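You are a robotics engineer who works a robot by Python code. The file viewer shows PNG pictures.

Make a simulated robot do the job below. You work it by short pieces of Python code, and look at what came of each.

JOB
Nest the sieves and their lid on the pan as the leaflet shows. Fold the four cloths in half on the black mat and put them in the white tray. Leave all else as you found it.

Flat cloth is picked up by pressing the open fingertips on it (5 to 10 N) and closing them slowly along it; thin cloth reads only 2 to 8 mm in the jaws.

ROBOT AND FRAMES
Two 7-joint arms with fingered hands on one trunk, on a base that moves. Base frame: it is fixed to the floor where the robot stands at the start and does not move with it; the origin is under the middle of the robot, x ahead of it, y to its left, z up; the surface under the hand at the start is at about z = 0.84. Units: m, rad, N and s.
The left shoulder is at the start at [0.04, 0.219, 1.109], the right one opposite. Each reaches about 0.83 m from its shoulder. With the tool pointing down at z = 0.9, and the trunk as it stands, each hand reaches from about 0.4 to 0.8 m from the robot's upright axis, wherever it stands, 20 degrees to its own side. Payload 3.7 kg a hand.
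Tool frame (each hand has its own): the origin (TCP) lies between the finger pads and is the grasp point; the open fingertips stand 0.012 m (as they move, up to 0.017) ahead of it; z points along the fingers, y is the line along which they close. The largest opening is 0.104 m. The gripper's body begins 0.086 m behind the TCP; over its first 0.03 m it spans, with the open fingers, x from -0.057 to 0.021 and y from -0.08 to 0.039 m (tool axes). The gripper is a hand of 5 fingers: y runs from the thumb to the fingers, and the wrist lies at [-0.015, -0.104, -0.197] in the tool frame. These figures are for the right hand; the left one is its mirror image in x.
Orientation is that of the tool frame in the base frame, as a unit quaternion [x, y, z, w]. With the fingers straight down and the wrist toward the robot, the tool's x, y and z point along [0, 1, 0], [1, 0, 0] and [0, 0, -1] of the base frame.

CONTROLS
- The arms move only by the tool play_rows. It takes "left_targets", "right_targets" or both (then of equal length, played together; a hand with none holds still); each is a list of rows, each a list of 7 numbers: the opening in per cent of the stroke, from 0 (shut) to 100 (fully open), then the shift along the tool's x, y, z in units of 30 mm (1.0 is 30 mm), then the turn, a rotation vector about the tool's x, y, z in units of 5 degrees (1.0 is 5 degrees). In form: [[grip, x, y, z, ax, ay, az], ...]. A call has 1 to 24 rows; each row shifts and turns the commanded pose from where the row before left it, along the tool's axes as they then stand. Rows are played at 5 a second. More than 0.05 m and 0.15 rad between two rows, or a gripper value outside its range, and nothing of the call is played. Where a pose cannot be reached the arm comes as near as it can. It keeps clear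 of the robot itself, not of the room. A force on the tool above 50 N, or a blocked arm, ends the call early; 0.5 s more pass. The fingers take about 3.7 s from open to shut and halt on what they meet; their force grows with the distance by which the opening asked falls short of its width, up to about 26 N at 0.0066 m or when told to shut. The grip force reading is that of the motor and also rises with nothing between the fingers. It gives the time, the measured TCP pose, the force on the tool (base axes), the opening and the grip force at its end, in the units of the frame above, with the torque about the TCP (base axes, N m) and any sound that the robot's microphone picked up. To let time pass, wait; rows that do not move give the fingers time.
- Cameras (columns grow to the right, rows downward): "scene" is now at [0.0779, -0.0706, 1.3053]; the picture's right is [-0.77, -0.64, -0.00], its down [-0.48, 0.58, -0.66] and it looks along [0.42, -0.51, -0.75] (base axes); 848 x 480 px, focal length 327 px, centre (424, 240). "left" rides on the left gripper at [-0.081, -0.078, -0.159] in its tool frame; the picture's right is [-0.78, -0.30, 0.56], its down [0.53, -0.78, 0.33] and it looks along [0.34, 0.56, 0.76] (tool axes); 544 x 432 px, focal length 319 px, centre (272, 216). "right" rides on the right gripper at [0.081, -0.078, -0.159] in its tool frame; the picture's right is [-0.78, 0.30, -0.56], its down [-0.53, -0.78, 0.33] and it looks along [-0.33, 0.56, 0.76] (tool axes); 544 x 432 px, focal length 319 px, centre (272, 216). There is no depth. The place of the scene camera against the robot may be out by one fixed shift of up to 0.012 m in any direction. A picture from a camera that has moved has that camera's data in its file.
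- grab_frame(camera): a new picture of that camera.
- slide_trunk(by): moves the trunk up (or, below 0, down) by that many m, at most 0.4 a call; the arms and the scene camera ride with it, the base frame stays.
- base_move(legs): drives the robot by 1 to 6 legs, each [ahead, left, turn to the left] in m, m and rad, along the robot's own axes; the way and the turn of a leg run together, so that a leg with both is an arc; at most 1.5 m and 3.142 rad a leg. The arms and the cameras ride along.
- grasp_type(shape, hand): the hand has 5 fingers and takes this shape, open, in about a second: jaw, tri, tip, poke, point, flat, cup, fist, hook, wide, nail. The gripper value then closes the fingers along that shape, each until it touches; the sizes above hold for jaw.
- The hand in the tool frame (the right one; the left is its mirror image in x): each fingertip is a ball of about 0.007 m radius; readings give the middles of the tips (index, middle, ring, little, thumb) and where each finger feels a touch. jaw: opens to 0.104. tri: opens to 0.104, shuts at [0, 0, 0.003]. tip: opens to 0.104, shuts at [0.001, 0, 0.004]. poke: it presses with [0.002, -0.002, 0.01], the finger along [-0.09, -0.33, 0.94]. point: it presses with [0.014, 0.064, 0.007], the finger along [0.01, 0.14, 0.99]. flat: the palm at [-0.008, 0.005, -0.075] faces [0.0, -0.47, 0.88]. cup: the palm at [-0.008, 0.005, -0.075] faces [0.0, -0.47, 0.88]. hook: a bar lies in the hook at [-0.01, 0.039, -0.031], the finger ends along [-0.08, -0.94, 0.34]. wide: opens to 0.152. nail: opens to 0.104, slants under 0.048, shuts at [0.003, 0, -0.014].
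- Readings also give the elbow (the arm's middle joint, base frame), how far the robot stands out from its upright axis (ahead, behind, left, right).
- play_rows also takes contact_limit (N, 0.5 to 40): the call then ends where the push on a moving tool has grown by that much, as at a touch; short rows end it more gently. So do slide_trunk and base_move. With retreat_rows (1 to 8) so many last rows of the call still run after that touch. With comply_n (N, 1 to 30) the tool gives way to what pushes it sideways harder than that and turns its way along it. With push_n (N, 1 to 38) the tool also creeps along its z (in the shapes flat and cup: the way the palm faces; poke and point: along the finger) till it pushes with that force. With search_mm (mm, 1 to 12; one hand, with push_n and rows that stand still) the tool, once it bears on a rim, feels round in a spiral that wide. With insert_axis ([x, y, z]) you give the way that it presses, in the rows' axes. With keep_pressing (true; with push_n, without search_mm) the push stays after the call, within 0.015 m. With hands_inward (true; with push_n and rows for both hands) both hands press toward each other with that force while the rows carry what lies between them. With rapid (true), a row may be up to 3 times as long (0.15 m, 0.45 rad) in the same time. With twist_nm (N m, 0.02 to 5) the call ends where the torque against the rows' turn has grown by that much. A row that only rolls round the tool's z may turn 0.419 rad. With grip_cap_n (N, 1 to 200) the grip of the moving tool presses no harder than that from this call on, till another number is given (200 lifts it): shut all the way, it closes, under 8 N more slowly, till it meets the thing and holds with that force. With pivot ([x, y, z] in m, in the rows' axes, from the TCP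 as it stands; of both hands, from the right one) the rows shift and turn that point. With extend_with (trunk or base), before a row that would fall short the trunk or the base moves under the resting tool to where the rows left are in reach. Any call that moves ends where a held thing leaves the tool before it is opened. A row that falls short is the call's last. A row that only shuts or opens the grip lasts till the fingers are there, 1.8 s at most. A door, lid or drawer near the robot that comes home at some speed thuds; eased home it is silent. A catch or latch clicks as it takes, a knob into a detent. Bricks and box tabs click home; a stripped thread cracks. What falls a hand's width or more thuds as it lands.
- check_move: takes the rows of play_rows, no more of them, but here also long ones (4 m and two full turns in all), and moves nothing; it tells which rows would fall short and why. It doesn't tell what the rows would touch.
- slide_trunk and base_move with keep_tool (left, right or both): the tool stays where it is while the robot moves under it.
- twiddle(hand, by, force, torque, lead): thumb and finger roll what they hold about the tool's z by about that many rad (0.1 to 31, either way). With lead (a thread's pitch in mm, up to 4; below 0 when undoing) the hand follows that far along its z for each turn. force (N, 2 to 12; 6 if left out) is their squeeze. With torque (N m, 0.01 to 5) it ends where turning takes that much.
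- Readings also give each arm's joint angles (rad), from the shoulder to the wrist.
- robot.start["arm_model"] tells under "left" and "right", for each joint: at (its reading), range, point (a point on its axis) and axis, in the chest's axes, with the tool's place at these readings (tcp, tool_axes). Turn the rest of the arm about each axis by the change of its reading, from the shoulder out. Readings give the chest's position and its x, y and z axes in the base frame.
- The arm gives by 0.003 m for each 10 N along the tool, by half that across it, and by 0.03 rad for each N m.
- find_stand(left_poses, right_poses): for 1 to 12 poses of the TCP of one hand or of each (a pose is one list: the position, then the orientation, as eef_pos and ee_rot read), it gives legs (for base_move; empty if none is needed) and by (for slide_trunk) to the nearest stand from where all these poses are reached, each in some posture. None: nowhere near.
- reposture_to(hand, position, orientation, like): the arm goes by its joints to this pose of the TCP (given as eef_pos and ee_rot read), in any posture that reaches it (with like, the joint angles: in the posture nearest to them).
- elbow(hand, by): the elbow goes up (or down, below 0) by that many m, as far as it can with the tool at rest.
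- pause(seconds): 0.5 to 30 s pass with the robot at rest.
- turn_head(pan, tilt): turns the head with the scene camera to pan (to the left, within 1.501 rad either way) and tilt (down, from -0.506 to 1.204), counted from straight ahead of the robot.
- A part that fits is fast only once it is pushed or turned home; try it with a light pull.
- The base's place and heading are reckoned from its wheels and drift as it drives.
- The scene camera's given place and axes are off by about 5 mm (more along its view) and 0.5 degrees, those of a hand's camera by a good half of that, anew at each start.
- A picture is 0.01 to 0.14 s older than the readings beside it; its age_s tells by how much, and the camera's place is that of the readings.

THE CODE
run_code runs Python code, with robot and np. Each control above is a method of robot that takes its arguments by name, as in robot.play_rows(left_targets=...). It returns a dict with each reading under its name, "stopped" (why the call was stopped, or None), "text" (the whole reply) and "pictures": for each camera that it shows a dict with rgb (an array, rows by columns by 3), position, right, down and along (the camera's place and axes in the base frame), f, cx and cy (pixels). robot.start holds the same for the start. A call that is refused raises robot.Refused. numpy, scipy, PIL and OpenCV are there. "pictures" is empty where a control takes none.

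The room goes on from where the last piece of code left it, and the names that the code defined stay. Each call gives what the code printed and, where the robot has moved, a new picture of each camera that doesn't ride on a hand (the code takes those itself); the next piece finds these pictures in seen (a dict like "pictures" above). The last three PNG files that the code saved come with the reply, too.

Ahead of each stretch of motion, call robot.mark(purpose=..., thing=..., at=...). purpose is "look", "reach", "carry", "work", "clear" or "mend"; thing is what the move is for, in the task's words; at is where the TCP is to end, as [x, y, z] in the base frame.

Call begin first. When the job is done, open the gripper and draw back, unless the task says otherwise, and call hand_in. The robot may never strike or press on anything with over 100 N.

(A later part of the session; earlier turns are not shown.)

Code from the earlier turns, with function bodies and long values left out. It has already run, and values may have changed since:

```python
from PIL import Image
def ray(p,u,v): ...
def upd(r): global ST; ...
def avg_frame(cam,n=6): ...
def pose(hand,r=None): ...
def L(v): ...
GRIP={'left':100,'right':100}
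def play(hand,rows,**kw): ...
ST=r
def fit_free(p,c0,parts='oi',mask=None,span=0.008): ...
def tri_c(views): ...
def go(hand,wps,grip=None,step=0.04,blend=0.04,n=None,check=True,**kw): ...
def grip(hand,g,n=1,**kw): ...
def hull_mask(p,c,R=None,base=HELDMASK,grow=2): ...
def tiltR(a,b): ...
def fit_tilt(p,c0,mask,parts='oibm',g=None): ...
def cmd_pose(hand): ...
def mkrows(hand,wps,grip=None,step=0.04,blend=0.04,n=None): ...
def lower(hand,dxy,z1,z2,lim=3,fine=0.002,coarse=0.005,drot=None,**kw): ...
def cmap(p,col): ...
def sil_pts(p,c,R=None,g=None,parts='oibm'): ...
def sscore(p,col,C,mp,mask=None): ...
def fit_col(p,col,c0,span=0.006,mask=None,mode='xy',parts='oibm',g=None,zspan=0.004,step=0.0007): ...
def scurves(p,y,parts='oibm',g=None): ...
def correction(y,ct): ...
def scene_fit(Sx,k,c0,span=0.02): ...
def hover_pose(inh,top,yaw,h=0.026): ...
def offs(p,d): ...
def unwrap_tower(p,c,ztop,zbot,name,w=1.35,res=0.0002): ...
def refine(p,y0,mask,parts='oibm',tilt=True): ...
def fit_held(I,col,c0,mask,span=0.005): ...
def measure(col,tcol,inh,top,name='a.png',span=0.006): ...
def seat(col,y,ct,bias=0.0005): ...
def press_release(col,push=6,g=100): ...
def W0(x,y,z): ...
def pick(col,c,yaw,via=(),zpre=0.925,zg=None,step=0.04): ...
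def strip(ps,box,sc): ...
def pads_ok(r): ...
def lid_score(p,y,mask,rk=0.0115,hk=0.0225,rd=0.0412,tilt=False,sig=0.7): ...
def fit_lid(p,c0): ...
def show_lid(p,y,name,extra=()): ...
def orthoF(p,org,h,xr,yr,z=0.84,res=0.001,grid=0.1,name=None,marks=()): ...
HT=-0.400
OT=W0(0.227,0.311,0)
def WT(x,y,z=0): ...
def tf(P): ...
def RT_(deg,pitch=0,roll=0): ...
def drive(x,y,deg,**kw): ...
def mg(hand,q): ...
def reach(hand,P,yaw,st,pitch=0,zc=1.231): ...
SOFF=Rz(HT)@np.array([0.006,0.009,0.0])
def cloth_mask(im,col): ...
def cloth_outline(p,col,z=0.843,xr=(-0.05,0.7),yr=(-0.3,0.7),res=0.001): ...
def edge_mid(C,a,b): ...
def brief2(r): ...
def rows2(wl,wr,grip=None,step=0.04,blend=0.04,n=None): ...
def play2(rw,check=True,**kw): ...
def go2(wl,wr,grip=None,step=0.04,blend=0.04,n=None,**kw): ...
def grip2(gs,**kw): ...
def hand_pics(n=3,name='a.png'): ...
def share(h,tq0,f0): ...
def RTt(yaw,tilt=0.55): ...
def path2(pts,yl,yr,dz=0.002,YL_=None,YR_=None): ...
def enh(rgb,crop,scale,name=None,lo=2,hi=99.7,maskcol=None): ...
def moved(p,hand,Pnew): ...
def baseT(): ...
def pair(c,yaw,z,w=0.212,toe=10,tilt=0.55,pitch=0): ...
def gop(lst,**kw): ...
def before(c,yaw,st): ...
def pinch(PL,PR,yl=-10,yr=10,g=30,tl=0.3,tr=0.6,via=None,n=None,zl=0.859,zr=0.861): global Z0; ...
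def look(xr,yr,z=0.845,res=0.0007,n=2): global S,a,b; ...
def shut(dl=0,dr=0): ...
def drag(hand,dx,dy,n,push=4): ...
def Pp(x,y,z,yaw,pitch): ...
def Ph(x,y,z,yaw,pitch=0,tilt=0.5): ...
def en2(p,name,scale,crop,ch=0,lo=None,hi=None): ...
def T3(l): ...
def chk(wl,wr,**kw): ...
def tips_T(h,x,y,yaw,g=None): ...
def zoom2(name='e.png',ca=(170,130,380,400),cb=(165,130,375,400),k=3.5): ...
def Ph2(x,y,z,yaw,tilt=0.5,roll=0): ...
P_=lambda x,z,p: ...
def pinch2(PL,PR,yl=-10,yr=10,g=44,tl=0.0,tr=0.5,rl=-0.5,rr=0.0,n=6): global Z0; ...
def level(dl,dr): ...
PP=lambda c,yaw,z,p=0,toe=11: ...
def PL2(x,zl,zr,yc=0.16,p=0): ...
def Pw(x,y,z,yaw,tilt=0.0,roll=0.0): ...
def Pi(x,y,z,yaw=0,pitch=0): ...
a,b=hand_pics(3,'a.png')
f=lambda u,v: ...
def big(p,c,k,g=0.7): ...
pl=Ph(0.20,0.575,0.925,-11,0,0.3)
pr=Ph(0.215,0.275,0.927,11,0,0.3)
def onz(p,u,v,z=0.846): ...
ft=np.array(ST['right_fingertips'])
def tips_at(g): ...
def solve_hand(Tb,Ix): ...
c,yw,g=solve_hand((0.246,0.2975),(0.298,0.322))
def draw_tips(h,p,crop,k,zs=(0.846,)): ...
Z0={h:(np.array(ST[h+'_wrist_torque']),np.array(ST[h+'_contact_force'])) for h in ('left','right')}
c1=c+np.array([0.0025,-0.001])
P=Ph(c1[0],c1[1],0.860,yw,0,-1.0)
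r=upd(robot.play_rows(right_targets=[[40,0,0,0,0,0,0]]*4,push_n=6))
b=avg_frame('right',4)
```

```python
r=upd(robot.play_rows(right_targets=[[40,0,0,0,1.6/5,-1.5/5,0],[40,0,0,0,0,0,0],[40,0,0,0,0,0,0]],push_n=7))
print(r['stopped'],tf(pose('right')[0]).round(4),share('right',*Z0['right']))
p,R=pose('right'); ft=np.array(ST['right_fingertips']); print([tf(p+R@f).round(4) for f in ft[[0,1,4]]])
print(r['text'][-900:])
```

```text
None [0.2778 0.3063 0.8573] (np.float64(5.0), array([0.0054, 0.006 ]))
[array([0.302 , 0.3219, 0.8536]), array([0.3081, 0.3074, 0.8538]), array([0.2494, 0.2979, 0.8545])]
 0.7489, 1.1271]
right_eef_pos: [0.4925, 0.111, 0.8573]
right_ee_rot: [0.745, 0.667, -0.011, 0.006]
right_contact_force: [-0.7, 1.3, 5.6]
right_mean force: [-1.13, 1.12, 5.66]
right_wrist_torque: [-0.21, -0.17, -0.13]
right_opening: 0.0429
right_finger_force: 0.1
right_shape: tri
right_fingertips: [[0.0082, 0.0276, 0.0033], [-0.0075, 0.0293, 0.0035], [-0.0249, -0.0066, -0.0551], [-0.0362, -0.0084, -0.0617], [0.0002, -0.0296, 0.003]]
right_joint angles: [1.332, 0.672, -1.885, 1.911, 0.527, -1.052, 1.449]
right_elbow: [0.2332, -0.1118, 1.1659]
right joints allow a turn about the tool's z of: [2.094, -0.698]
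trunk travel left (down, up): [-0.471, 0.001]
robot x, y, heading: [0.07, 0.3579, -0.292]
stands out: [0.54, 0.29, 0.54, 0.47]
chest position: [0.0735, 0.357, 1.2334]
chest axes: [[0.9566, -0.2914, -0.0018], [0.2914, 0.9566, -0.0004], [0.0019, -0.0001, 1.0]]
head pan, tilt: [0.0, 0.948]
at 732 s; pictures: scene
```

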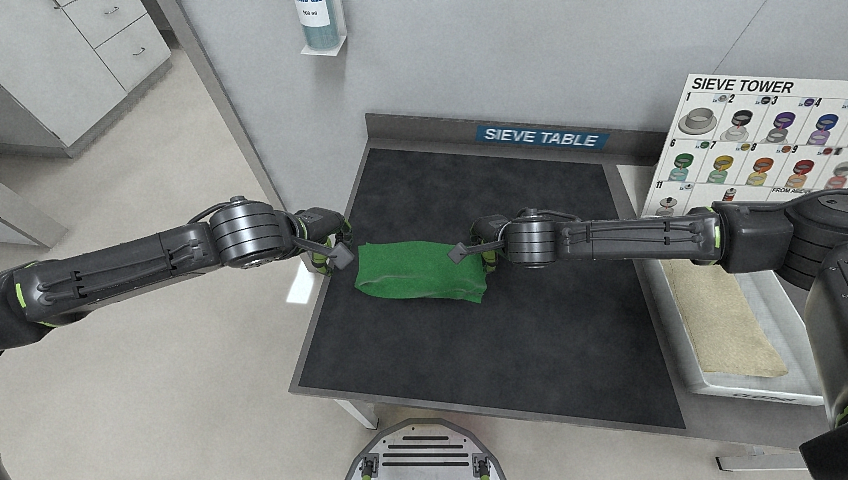

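```python
def slide(Tb1,Ix1,n,push=6.5,dtilt=0):
    p,R=pose('right'); ft=np.array(ST['right_fingertips'])
    Ix0=tf(p+R@ft[0])[:2]; Tb0=tf(p+R@ft[4])[:2]
    seq=[solve_hand(Tb0+(np.array(Tb1)-Tb0)*t,Ix0+(np.array(Ix1)-Ix0)*t) for t in np.linspace(0,1,n+1)]
    rows=[]
    for (c0,y0,g0),(c1,y1,g1) in zip(seq[:-1],seq[1:]):
        a_=np.radians(y0); ey=np.array([np.cos(a_),np.sin(a_)]); ex=np.array([-np.sin(a_),np.cos(a_)]); d=c1-c0
        rows.append([round(float(g1),1),float(d@ex/0.03),float(d@ey/0.03),0,dtilt/5/n,0,float(-(y1-y0)/5)])
    print(np.round(rows,2))
    r=upd(robot.play_rows(right_targets=rows+[[rows[-1][0],0,0,0,0,0,0]],push_n=push)); GRIP['right']=rows[-1][0]
    p,R=pose('right'); ft=np.array(ST['right_fingertips'])
    print(r['stopped'],tf(p).round(4),share('right',*Z0['right']),[tf(p+R@f).round(4) for f in ft[[0,1,4]]]); return r
r=slide((0.270,0.298),(0.300,0.3215),4,dtilt=-0.2)
b=avg_frame('right',4); S=avg_frame('scene',4)
Image.fromarray(big(b,(20,130,350,420),3.8)).save('e.png')
Image.fromarray(np.hstack([orthoF(p,OT,HT,(0.14,0.36),(0.26,0.60),z=0.846,res=0.0005,grid=0.05) for p in (offs(S,SOFF),b)])).save('o.png')
```

```text
[[ 3.50e+01 -2.00e-02  8.00e-02  0.00e+00 -1.00e-02  0.00e+00 -3.30e-01]
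 [ 3.01e+01 -2.00e-02  8.00e-02  0.00e+00 -1.00e-02  0.00e+00 -4.00e-01]
 [ 2.54e+01 -3.00e-02  8.00e-02  0.00e+00 -1.00e-02  0.00e+00 -5.00e-01]
 [ 2.08e+01 -3.00e-02  8.00e-02  0.00e+00 -1.00e-02  0.00e+00 -6.40e-01]]
None [0.2874 0.3064 0.8577] (np.float64(9.2), array([0.0047, 0.0045])) [array([0.2988, 0.321 , 0.853 ]), array([0.3069, 0.3082, 0.8542]), array([0.2694, 0.2982, 0.8545])]
at 733 s; pictures: scene, e.png, o.png
```

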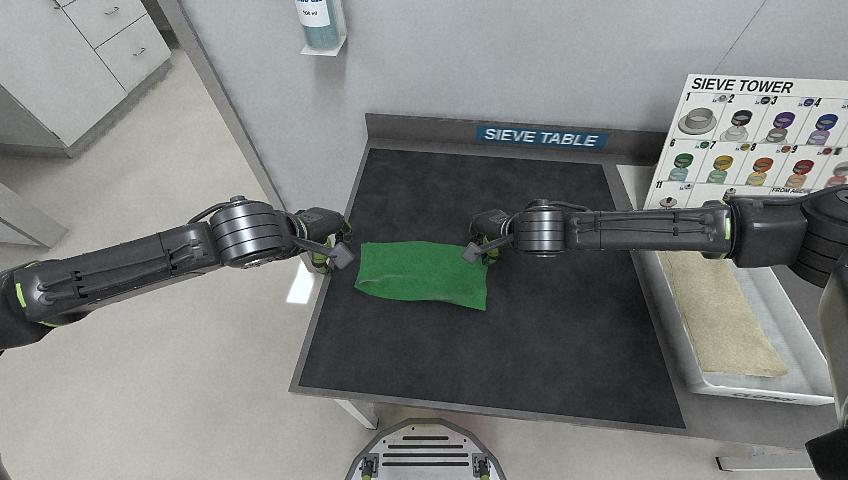

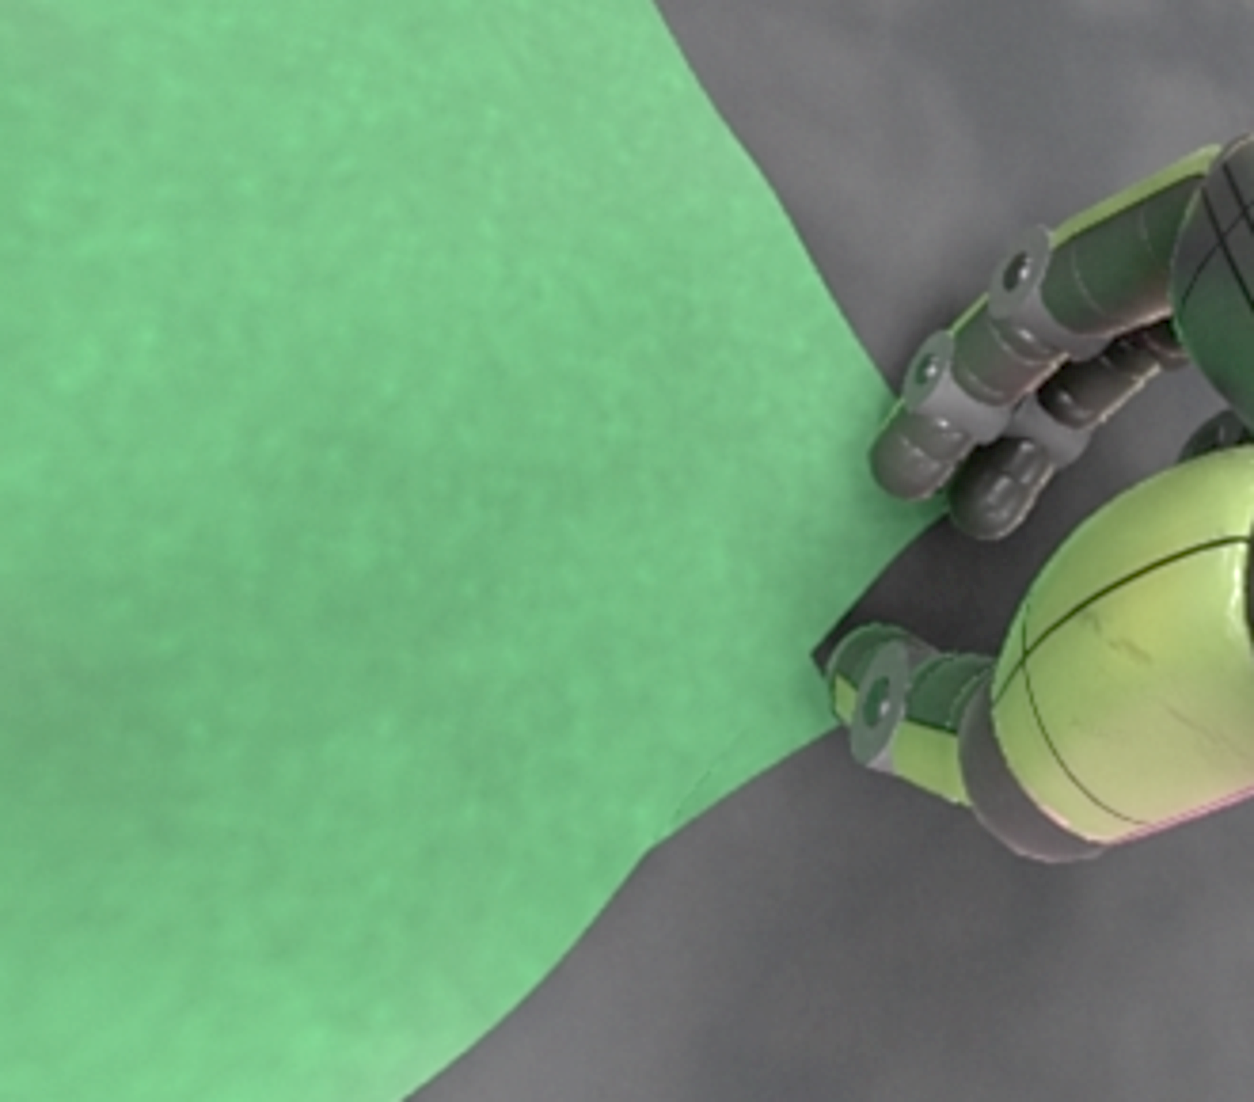

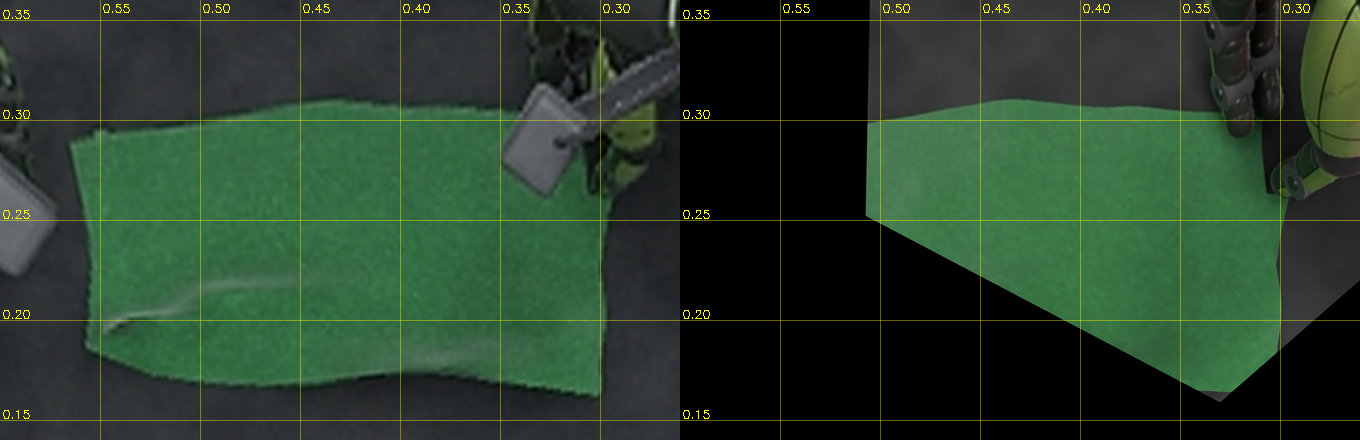

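```python
c2,yw2,g2=solve_hand((0.2535,0.2995),(0.299,0.323)); print(c2,yw2,g2)
p,R=pose('right'); t=tf(p)
robot.mark(purpose="mend",thing="green cloth",at=list(map(float,WT(c2[0],c2[1],0.858))))
r=upd(robot.play_rows(right_targets=[[GRIP['right'],0,0,-0.008/0.03,0,0,0]]))
P=Ph2(c2[0],c2[1],0.863,yw2,0.1,-1.5)
r=go('right',[P],grip=round(g2),n=3)
r=upd(robot.play_rows(right_targets=[[GRIP['right'],0,0,0,0,0,0]]*4,push_n=7))
p,R=pose('right'); ft=np.array(ST['right_fingertips'])
print(r['stopped'],tf(p).round(4),share('right',*Z0['right']),[tf(p+R@f).round(4) for f in ft[[0,1,4]]])
b=avg_frame('right',4)
draw_tips('right',b,(130,190,350,400),5).save('e.png')
```

```text
[0.27915748 0.30754169] 18.89407731189788 34.41362321817692
t 735.3 stop None | pos [0.4947, 0.1117, 0.8629] F [-0.9, 1.4, 0.7] T [-0.21, -0.06, -0.11] open 0.0345 ff 0.0
None [0.2797 0.3082 0.8576] (np.float64(7.9), array([ 0.0034, -0.0186])) [array([0.2998, 0.3249, 0.8533]), array([0.3064, 0.3084, 0.8539]), array([0.2547, 0.2998, 0.8551])]
at 737 s; pictures: scene, e.png
```

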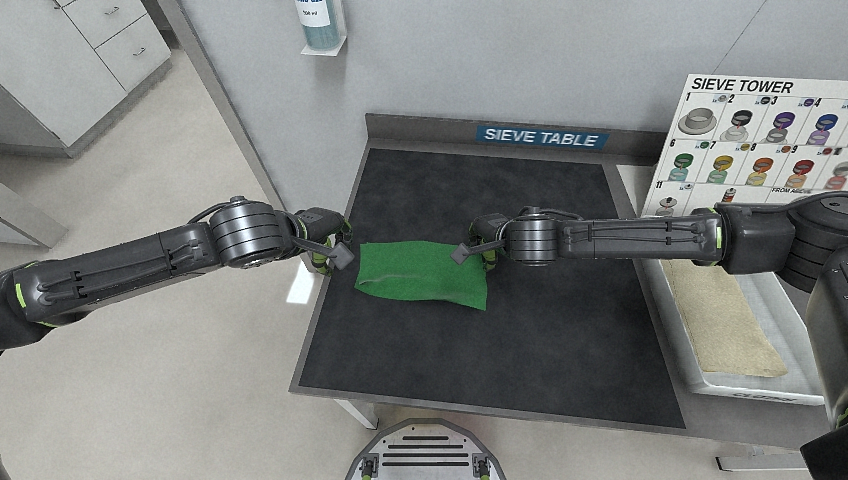

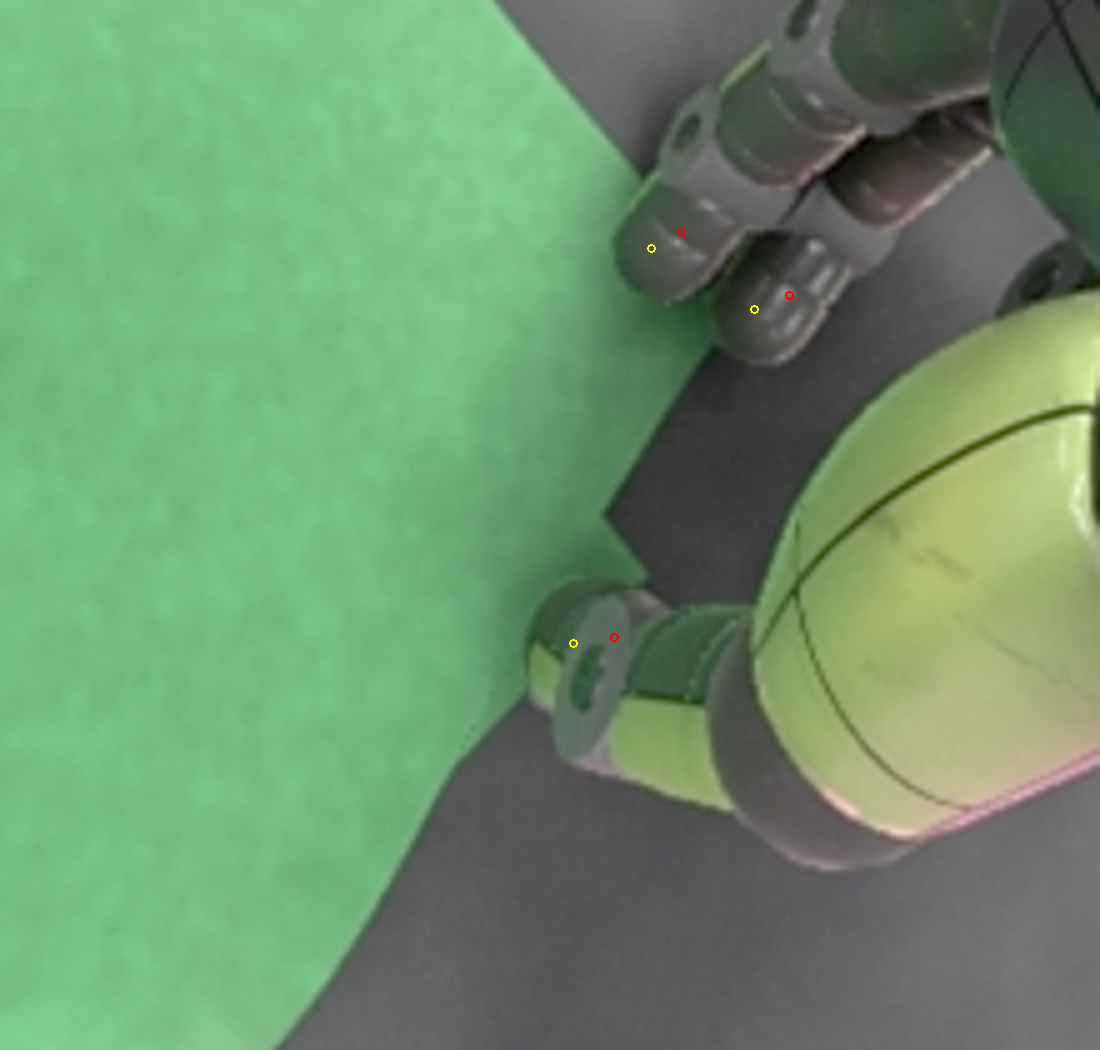

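```python
r=slide((0.264,0.3003),(0.289,0.3235),4,push=7,dtilt=0.4)
b=avg_frame('right',4); S=avg_frame('scene',4)
Image.fromarray(big(b,(20,130,350,420),3.8)).save('e.png')
Image.fromarray(np.hstack([orthoF(p,OT,HT,(0.14,0.36),(0.26,0.60),z=0.846,res=0.0005,grid=0.05) for p in (offs(S,SOFF),b)])).save('o.png')
```

```text
[[ 2.95e+01 -0.00e+00 -0.00e+00  0.00e+00  2.00e-02  0.00e+00 -2.90e-01]
 [ 2.51e+01 -0.00e+00 -0.00e+00  0.00e+00  2.00e-02  0.00e+00 -3.60e-01]
 [ 2.09e+01  0.00e+00 -0.00e+00  0.00e+00  2.00e-02  0.00e+00 -4.50e-01]
 [ 1.68e+01  0.00e+00  0.00e+00  0.00e+00  2.00e-02  0.00e+00 -5.80e-01]]
None [0.2808 0.3084 0.8564] (np.float64(7.1), array([0.0129, 0.0011])) [array([0.285 , 0.3191, 0.8547]), array([0.2929, 0.3039, 0.8542]), array([0.2765, 0.3065, 0.8569])]
at 738 s; pictures: scene, e.png, o.png
```

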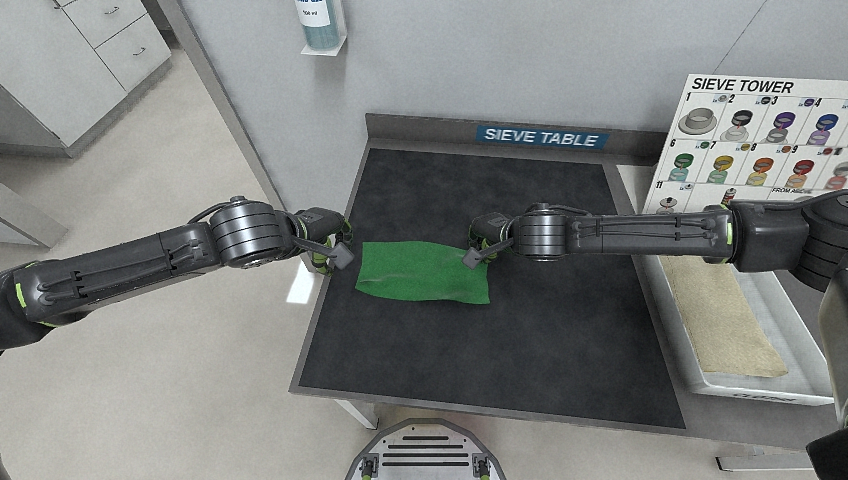

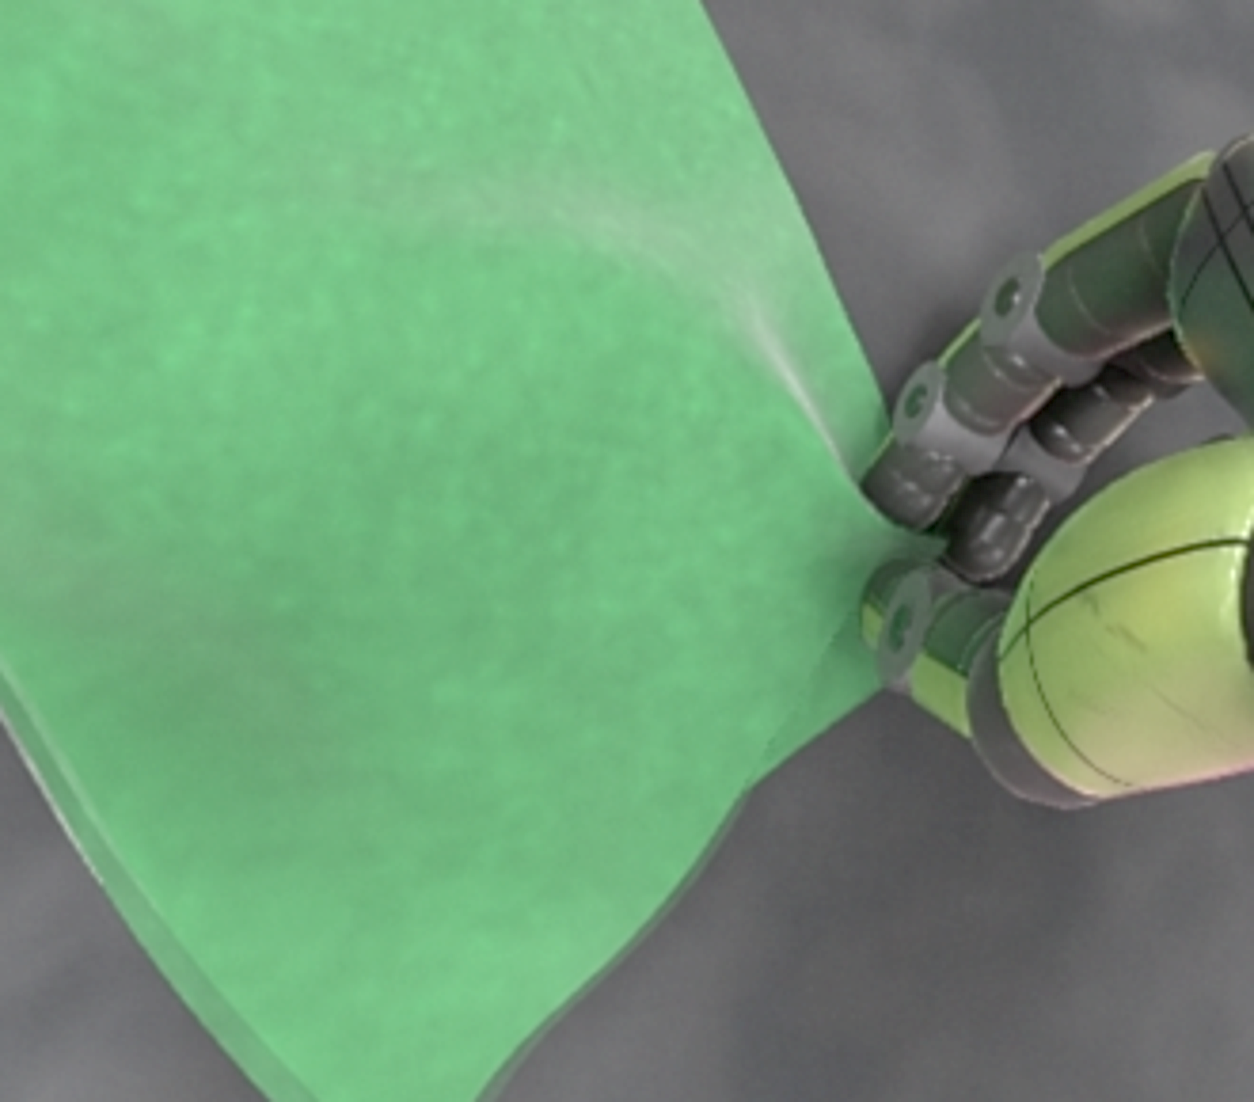

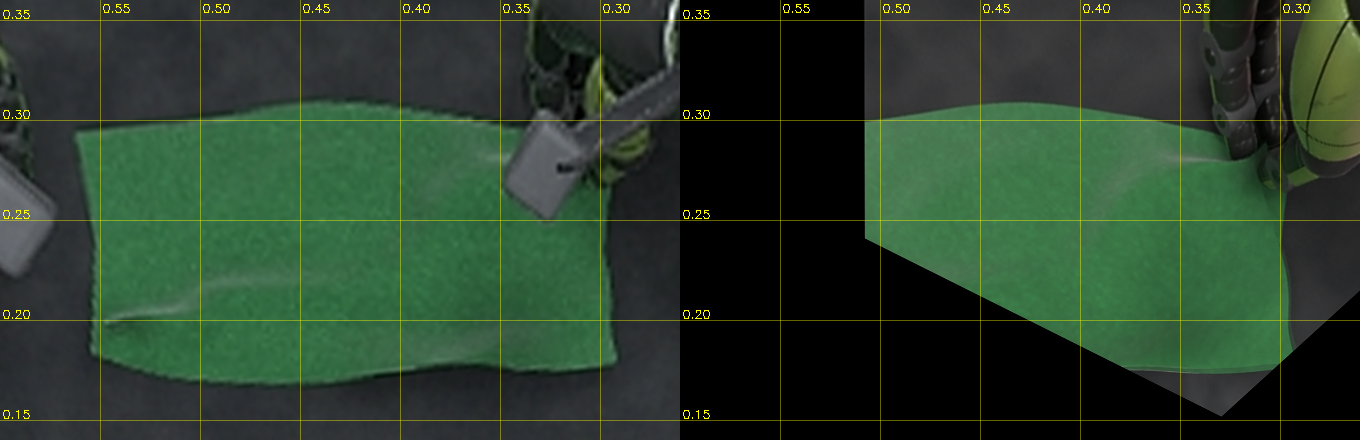

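```python
print({k:r[k] for k in r if k.startswith('right') and any(s in k for s in ('open','finger','touch','force'))})
print(r['text'][:400])
b=avg_frame('right',4); S=avg_frame('scene',4)
Image.fromarray(big(b,(170,200,340,350),7)).save('e.png')
Image.fromarray(np.hstack([orthoF(p,OT,HT,(0.14,0.36),(0.26,0.60),z=0.846,res=0.0005,grid=0.05) for p in (offs(S,SOFF),b)])).save('o.png')
```

```text
{'right_contact_force': [0.4, 1.5, 7.7], 'right_opening': 0.011, 'right_finger_force': 3.5, 'right_fingertips': [[0.0076, 0.0087, 0.0015], [-0.0095, 0.0088, 0.0024], [-0.0244, -0.006, -0.064], [-0.0372, -0.0061, -0.0707], [0.0003, -0.0046, -0.0005]]}
clock: 738.0
left_eef_pos: [0.5258, 0.3893, 0.9248]
left_ee_rot: [0.882, 0.471, 0.0, -0.004]
left_contact_force: [1.0, 0.1, 0.4]
left_wrist_torque: [0.03, 0.15, -0.05]
left_opening: 0.0426
left_finger_force: 0.1
left_shape: tri
left_fingertips: [[-0.0089, 0.0284, 0.0035], [0.0088, 0.0279, 0.0037], [0.0249, -0.0074, -0.0552], [0.0379, -0.0092, -0.0622], [0.0001, -0.0289, 0.003]]
left_joint angles:
at 738 s; pictures: e.png, o.png
```

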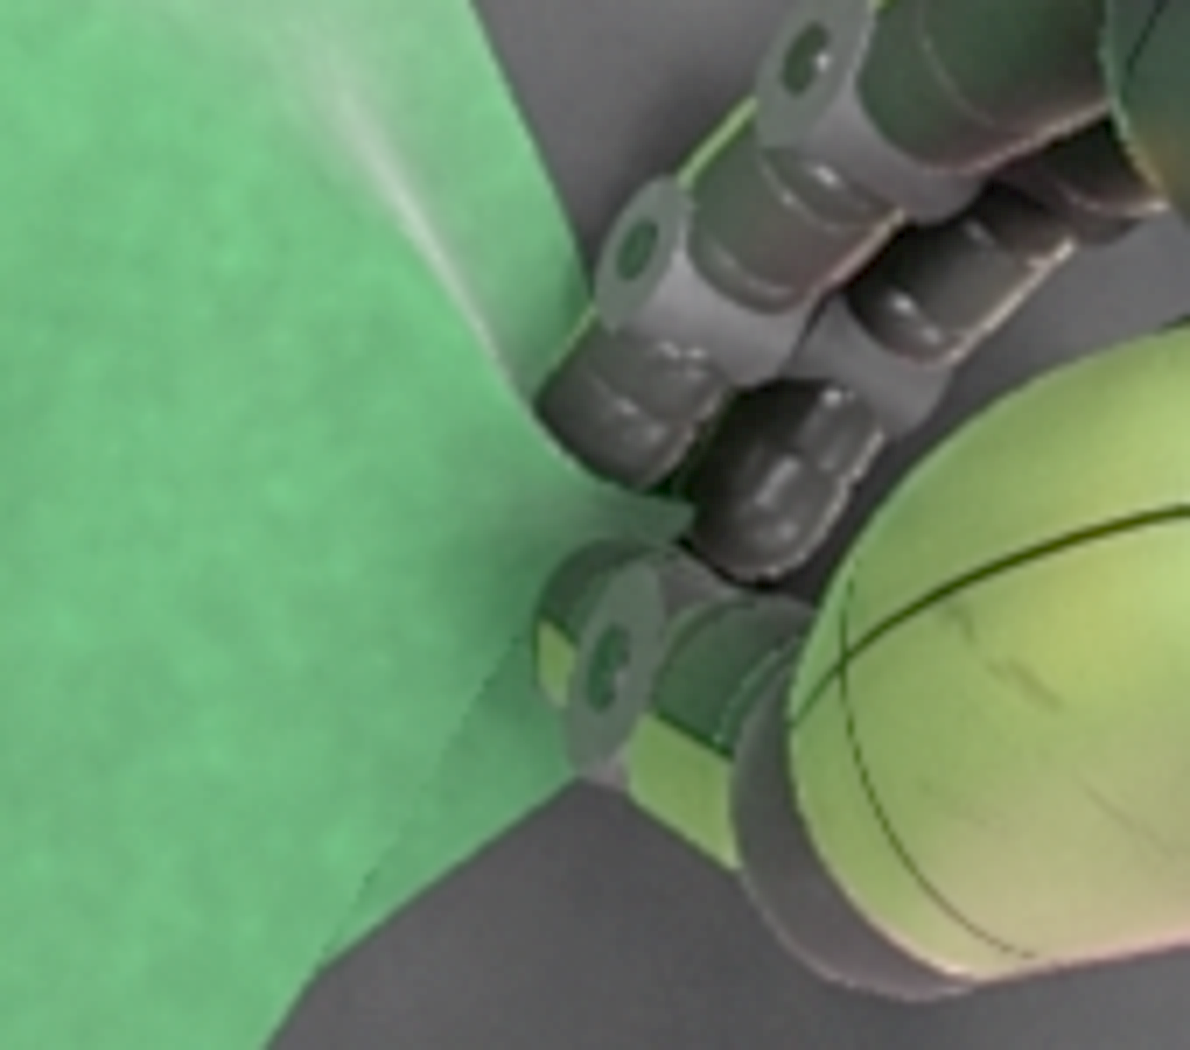

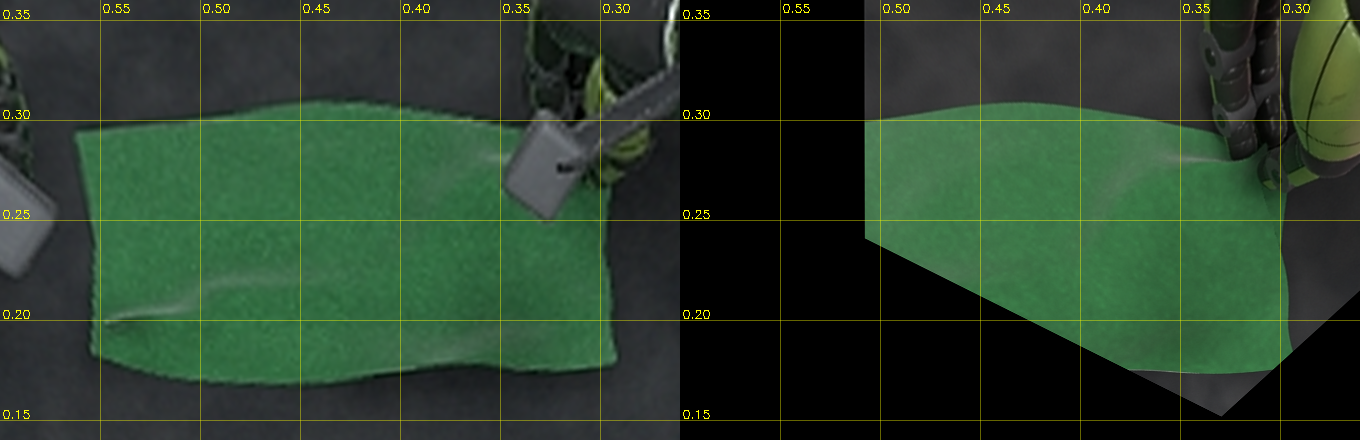

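```python
g=GRIP['right']
r=upd(robot.play_rows(right_targets=[[g,0,0,0,4/5,0,0],[g,0,0,0,4/5,0,0],[g,0,0,0,0,0,0],[g,0,0,0,0,0,0]],push_n=3,pivot=[0.0076,0.009,0.008]))
def rep(h='right'):
    p,R=pose(h); ft=np.array(ST[h+'_fingertips'])
    print(ST.get('stopped'),tf(p).round(4),share(h,*Z0[h]),ST[h+'_opening'],ST[h+'_finger_force'],[tf(p+R@f).round(4) for f in ft[[0,1,4]]])
rep()
b=avg_frame('right',4); S=avg_frame('scene',4)
Image.fromarray(big(b,(20,130,350,420),3.8)).save('e.png')
Image.fromarray(np.hstack([orthoF(p,OT,HT,(0.14,0.36),(0.26,0.60),z=0.846,res=0.0005,grid=0.05) for p in (offs(S,SOFF),b)])).save('o.png')
```

```text
None [0.2809 0.3085 0.8591] (np.float64(3.1), array([0.0173, 0.003 ])) 0.0081 0.3 [array([0.2846, 0.319 , 0.8544]), array([0.2929, 0.3049, 0.855 ]), array([0.271 , 0.3028, 0.8571])]
at 739 s; pictures: scene, e.png, o.png
```

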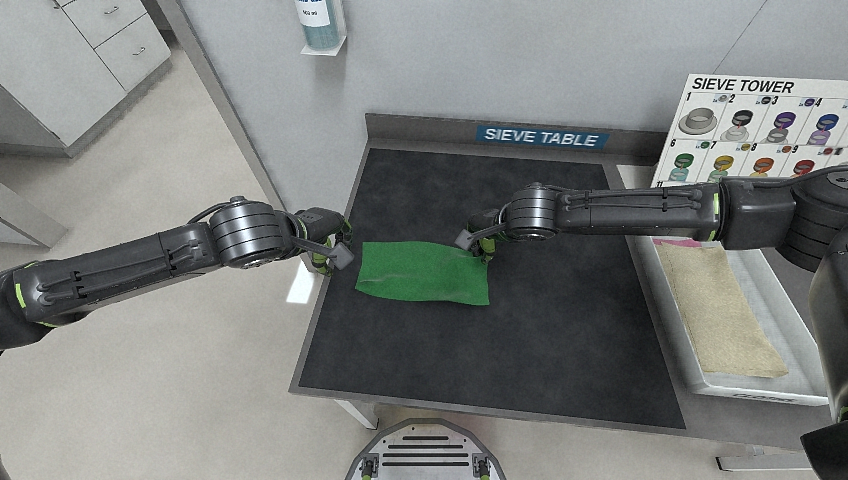

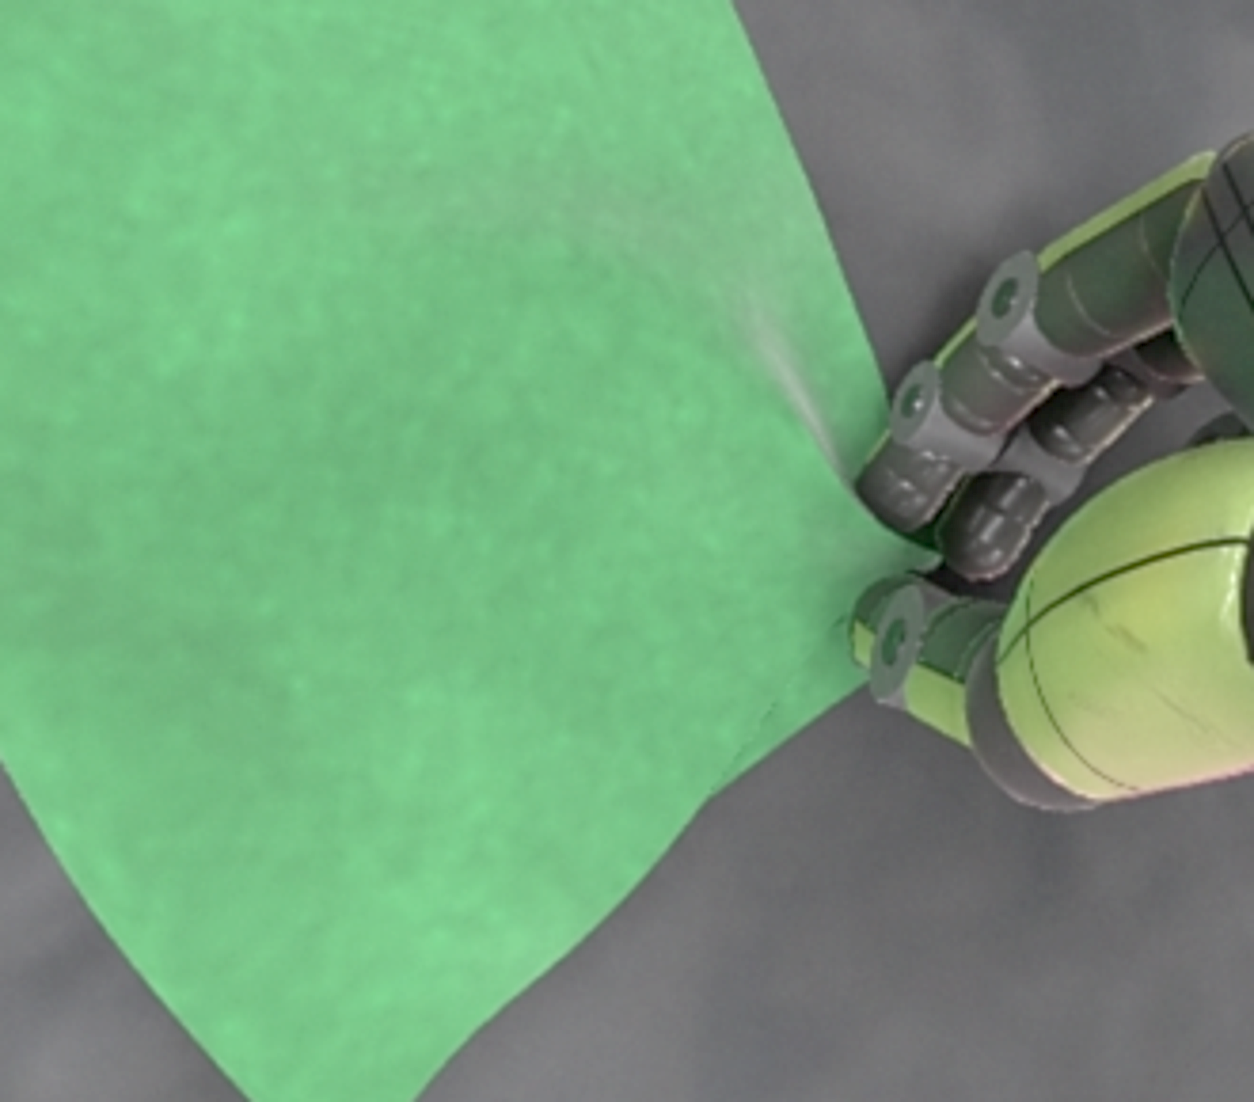

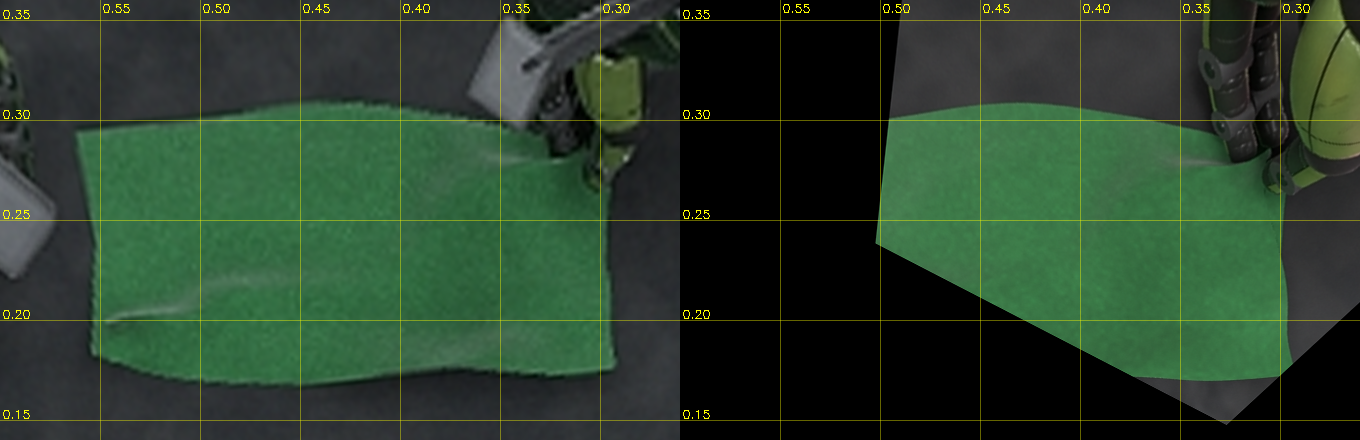

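```python
P=Ph(0.225,0.29,0.905,11,0,0.3)
robot.mark(purpose="reach",thing="green cloth",at=list(map(float,WT(0.195,0.328,0.857))))
p,R=pose('right')
r=go('right',[(p+np.array([0,0,0.028]),R),P],grip=30,blend=0.015)
look((0.12,0.36),(0.26,0.60),z=0.846,res=0.0006,n=4)
Image.fromarray(np.hstack([big(a,(230,60,480,340),3.2),big(b,(64,100,314,380),3.2)])).save('e.png')
```

```text
t 741.1 stop None | pos [0.438, 0.1169, 0.9051] F [-1.1, 1.1, 0.6] T [-0.17, -0.07, -0.08] open 0.0302 ff 0.0
at 741 s; pictures: scene, a.png, o.png, e.png
```

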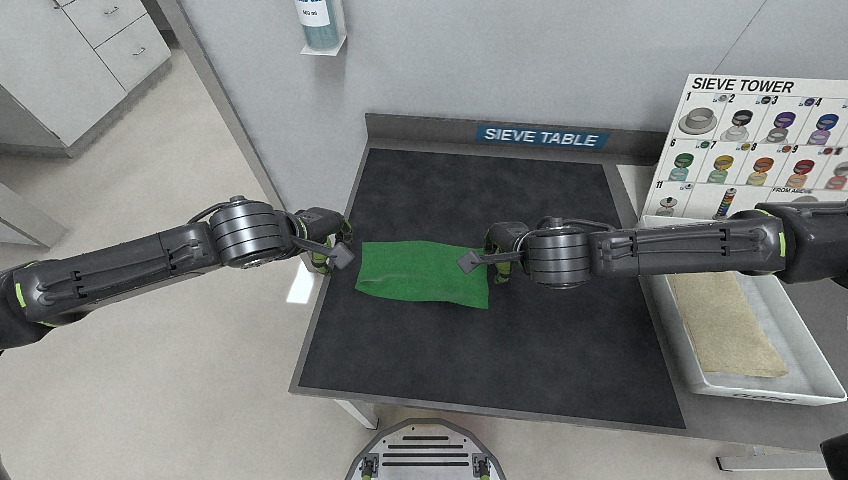

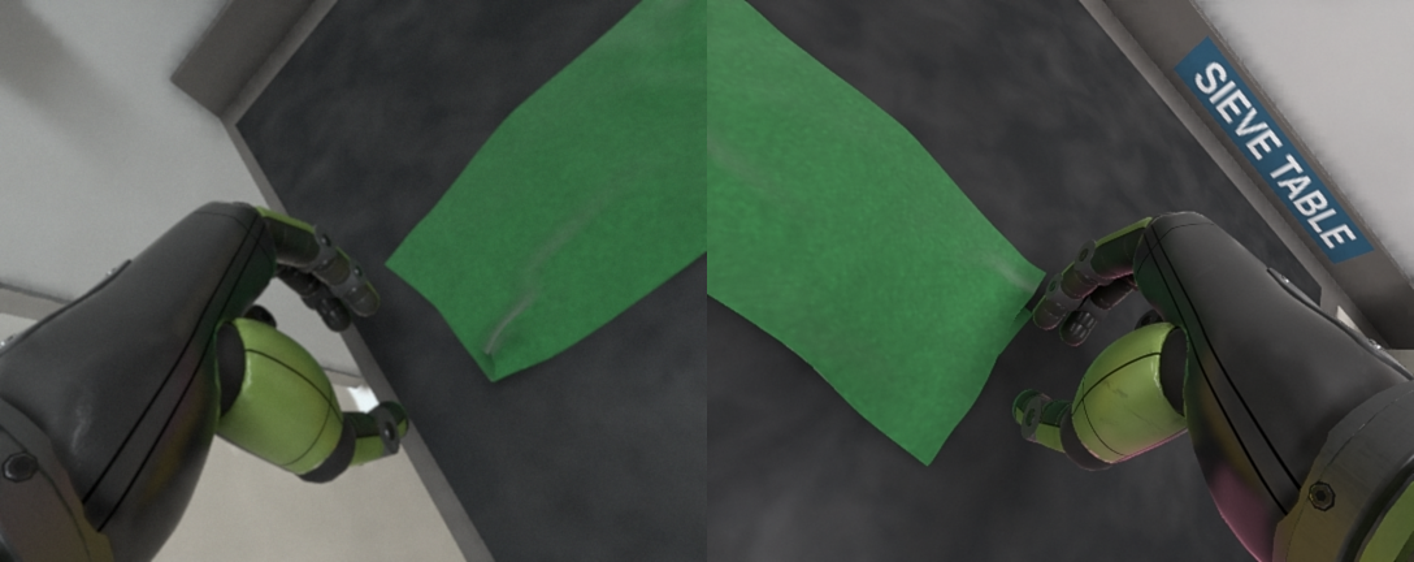

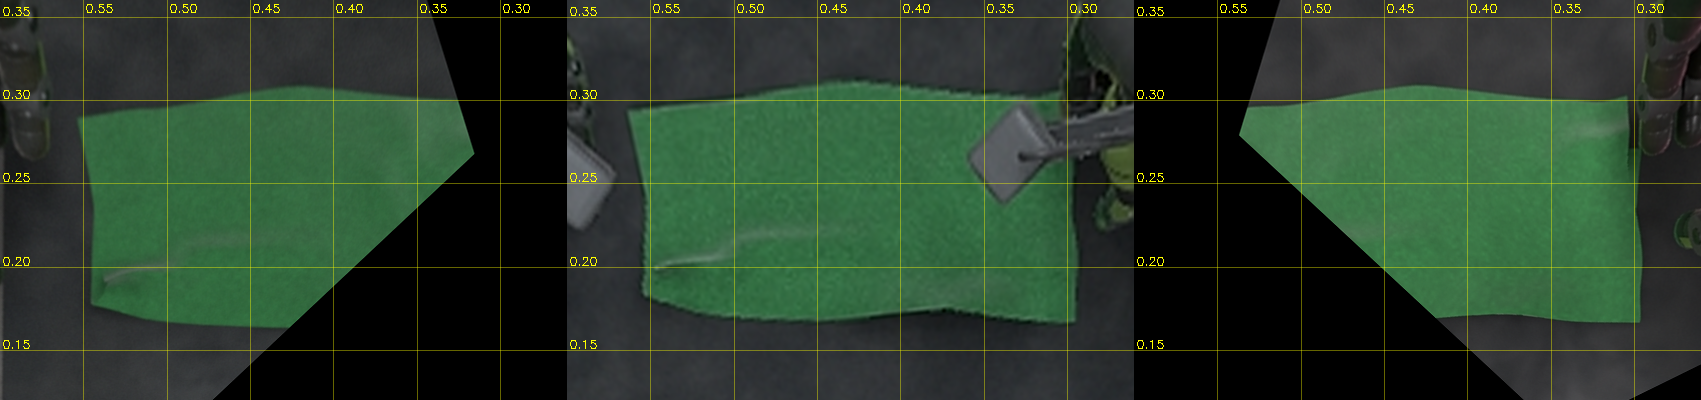

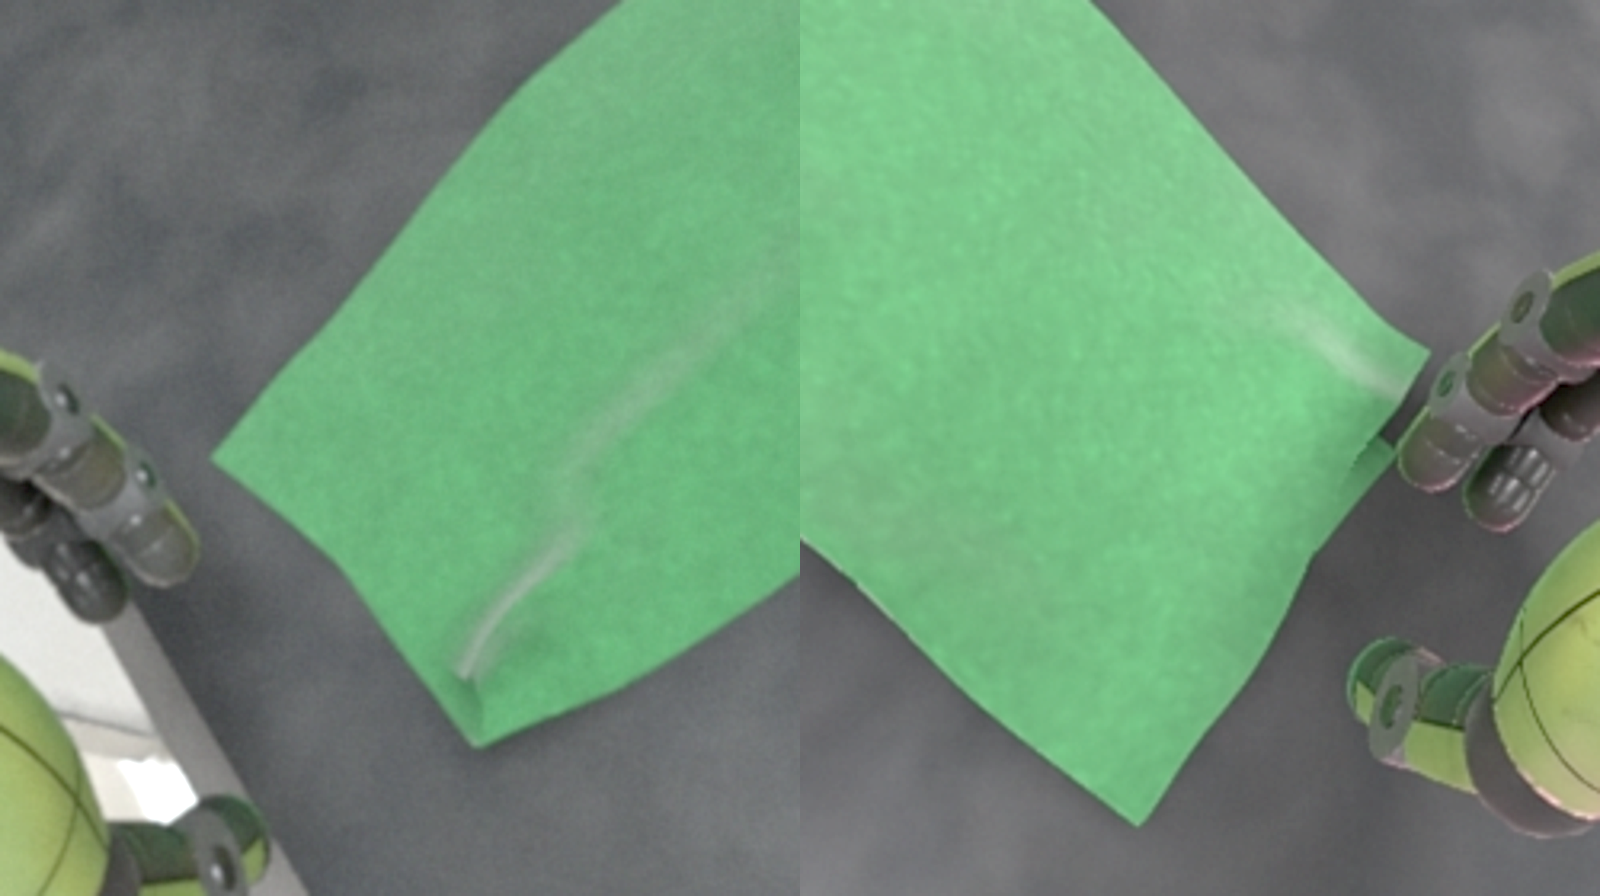

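```python
def hand_for(h,thumb,g,yaw):
    ft=np.array(ST[h+'_fingertips']); ty=-(0.0085+g*0.00052)
    a_=np.radians(yaw); ey=np.array([np.cos(a_),np.sin(a_)])
    return np.array(thumb)-ey*ty
cl=hand_for('left',(0.171,0.526),25,-11); cr=hand_for('right',(0.170,0.317),46,11); print(cl,cr)
Pl=Ph(cl[0],cl[1],0.872,-11,0,0.0); Pr=Ph(cr[0],cr[1],0.872,11,0,-2.2)
robot.mark(purpose="reach",thing="green cloth",at=list(map(float,WT(cr[0],cr[1],0.858))))
rw=rows2([Pl],[Pr],None,0.04,0.04,3)
for rr in rw['left']: rr[0]=25
for rr in rw['right']: rr[0]=46
r=play2(rw)
a,b=hand_pics(4)
Image.fromarray(np.hstack([np.array(draw_tips('left',a,(194,170,374,400),4)),np.array(draw_tips('right',b,(170,170,350,400),4))])).save('e.png')
```

```text
[0.19210498 0.52189761] [0.20182435 0.32318603]
t 742.2 stop None
   left T-pos [0.192  0.5209 0.8724] F [0.8, -0.1, 0.4] open 0.0244 ff 0.0 touch None
   right T-pos [0.2012 0.3238 0.8724] F [-0.8, 1.2, 0.7] open 0.0464 ff 0.0 touch None
at 742 s; pictures: scene, a.png, e.png
```

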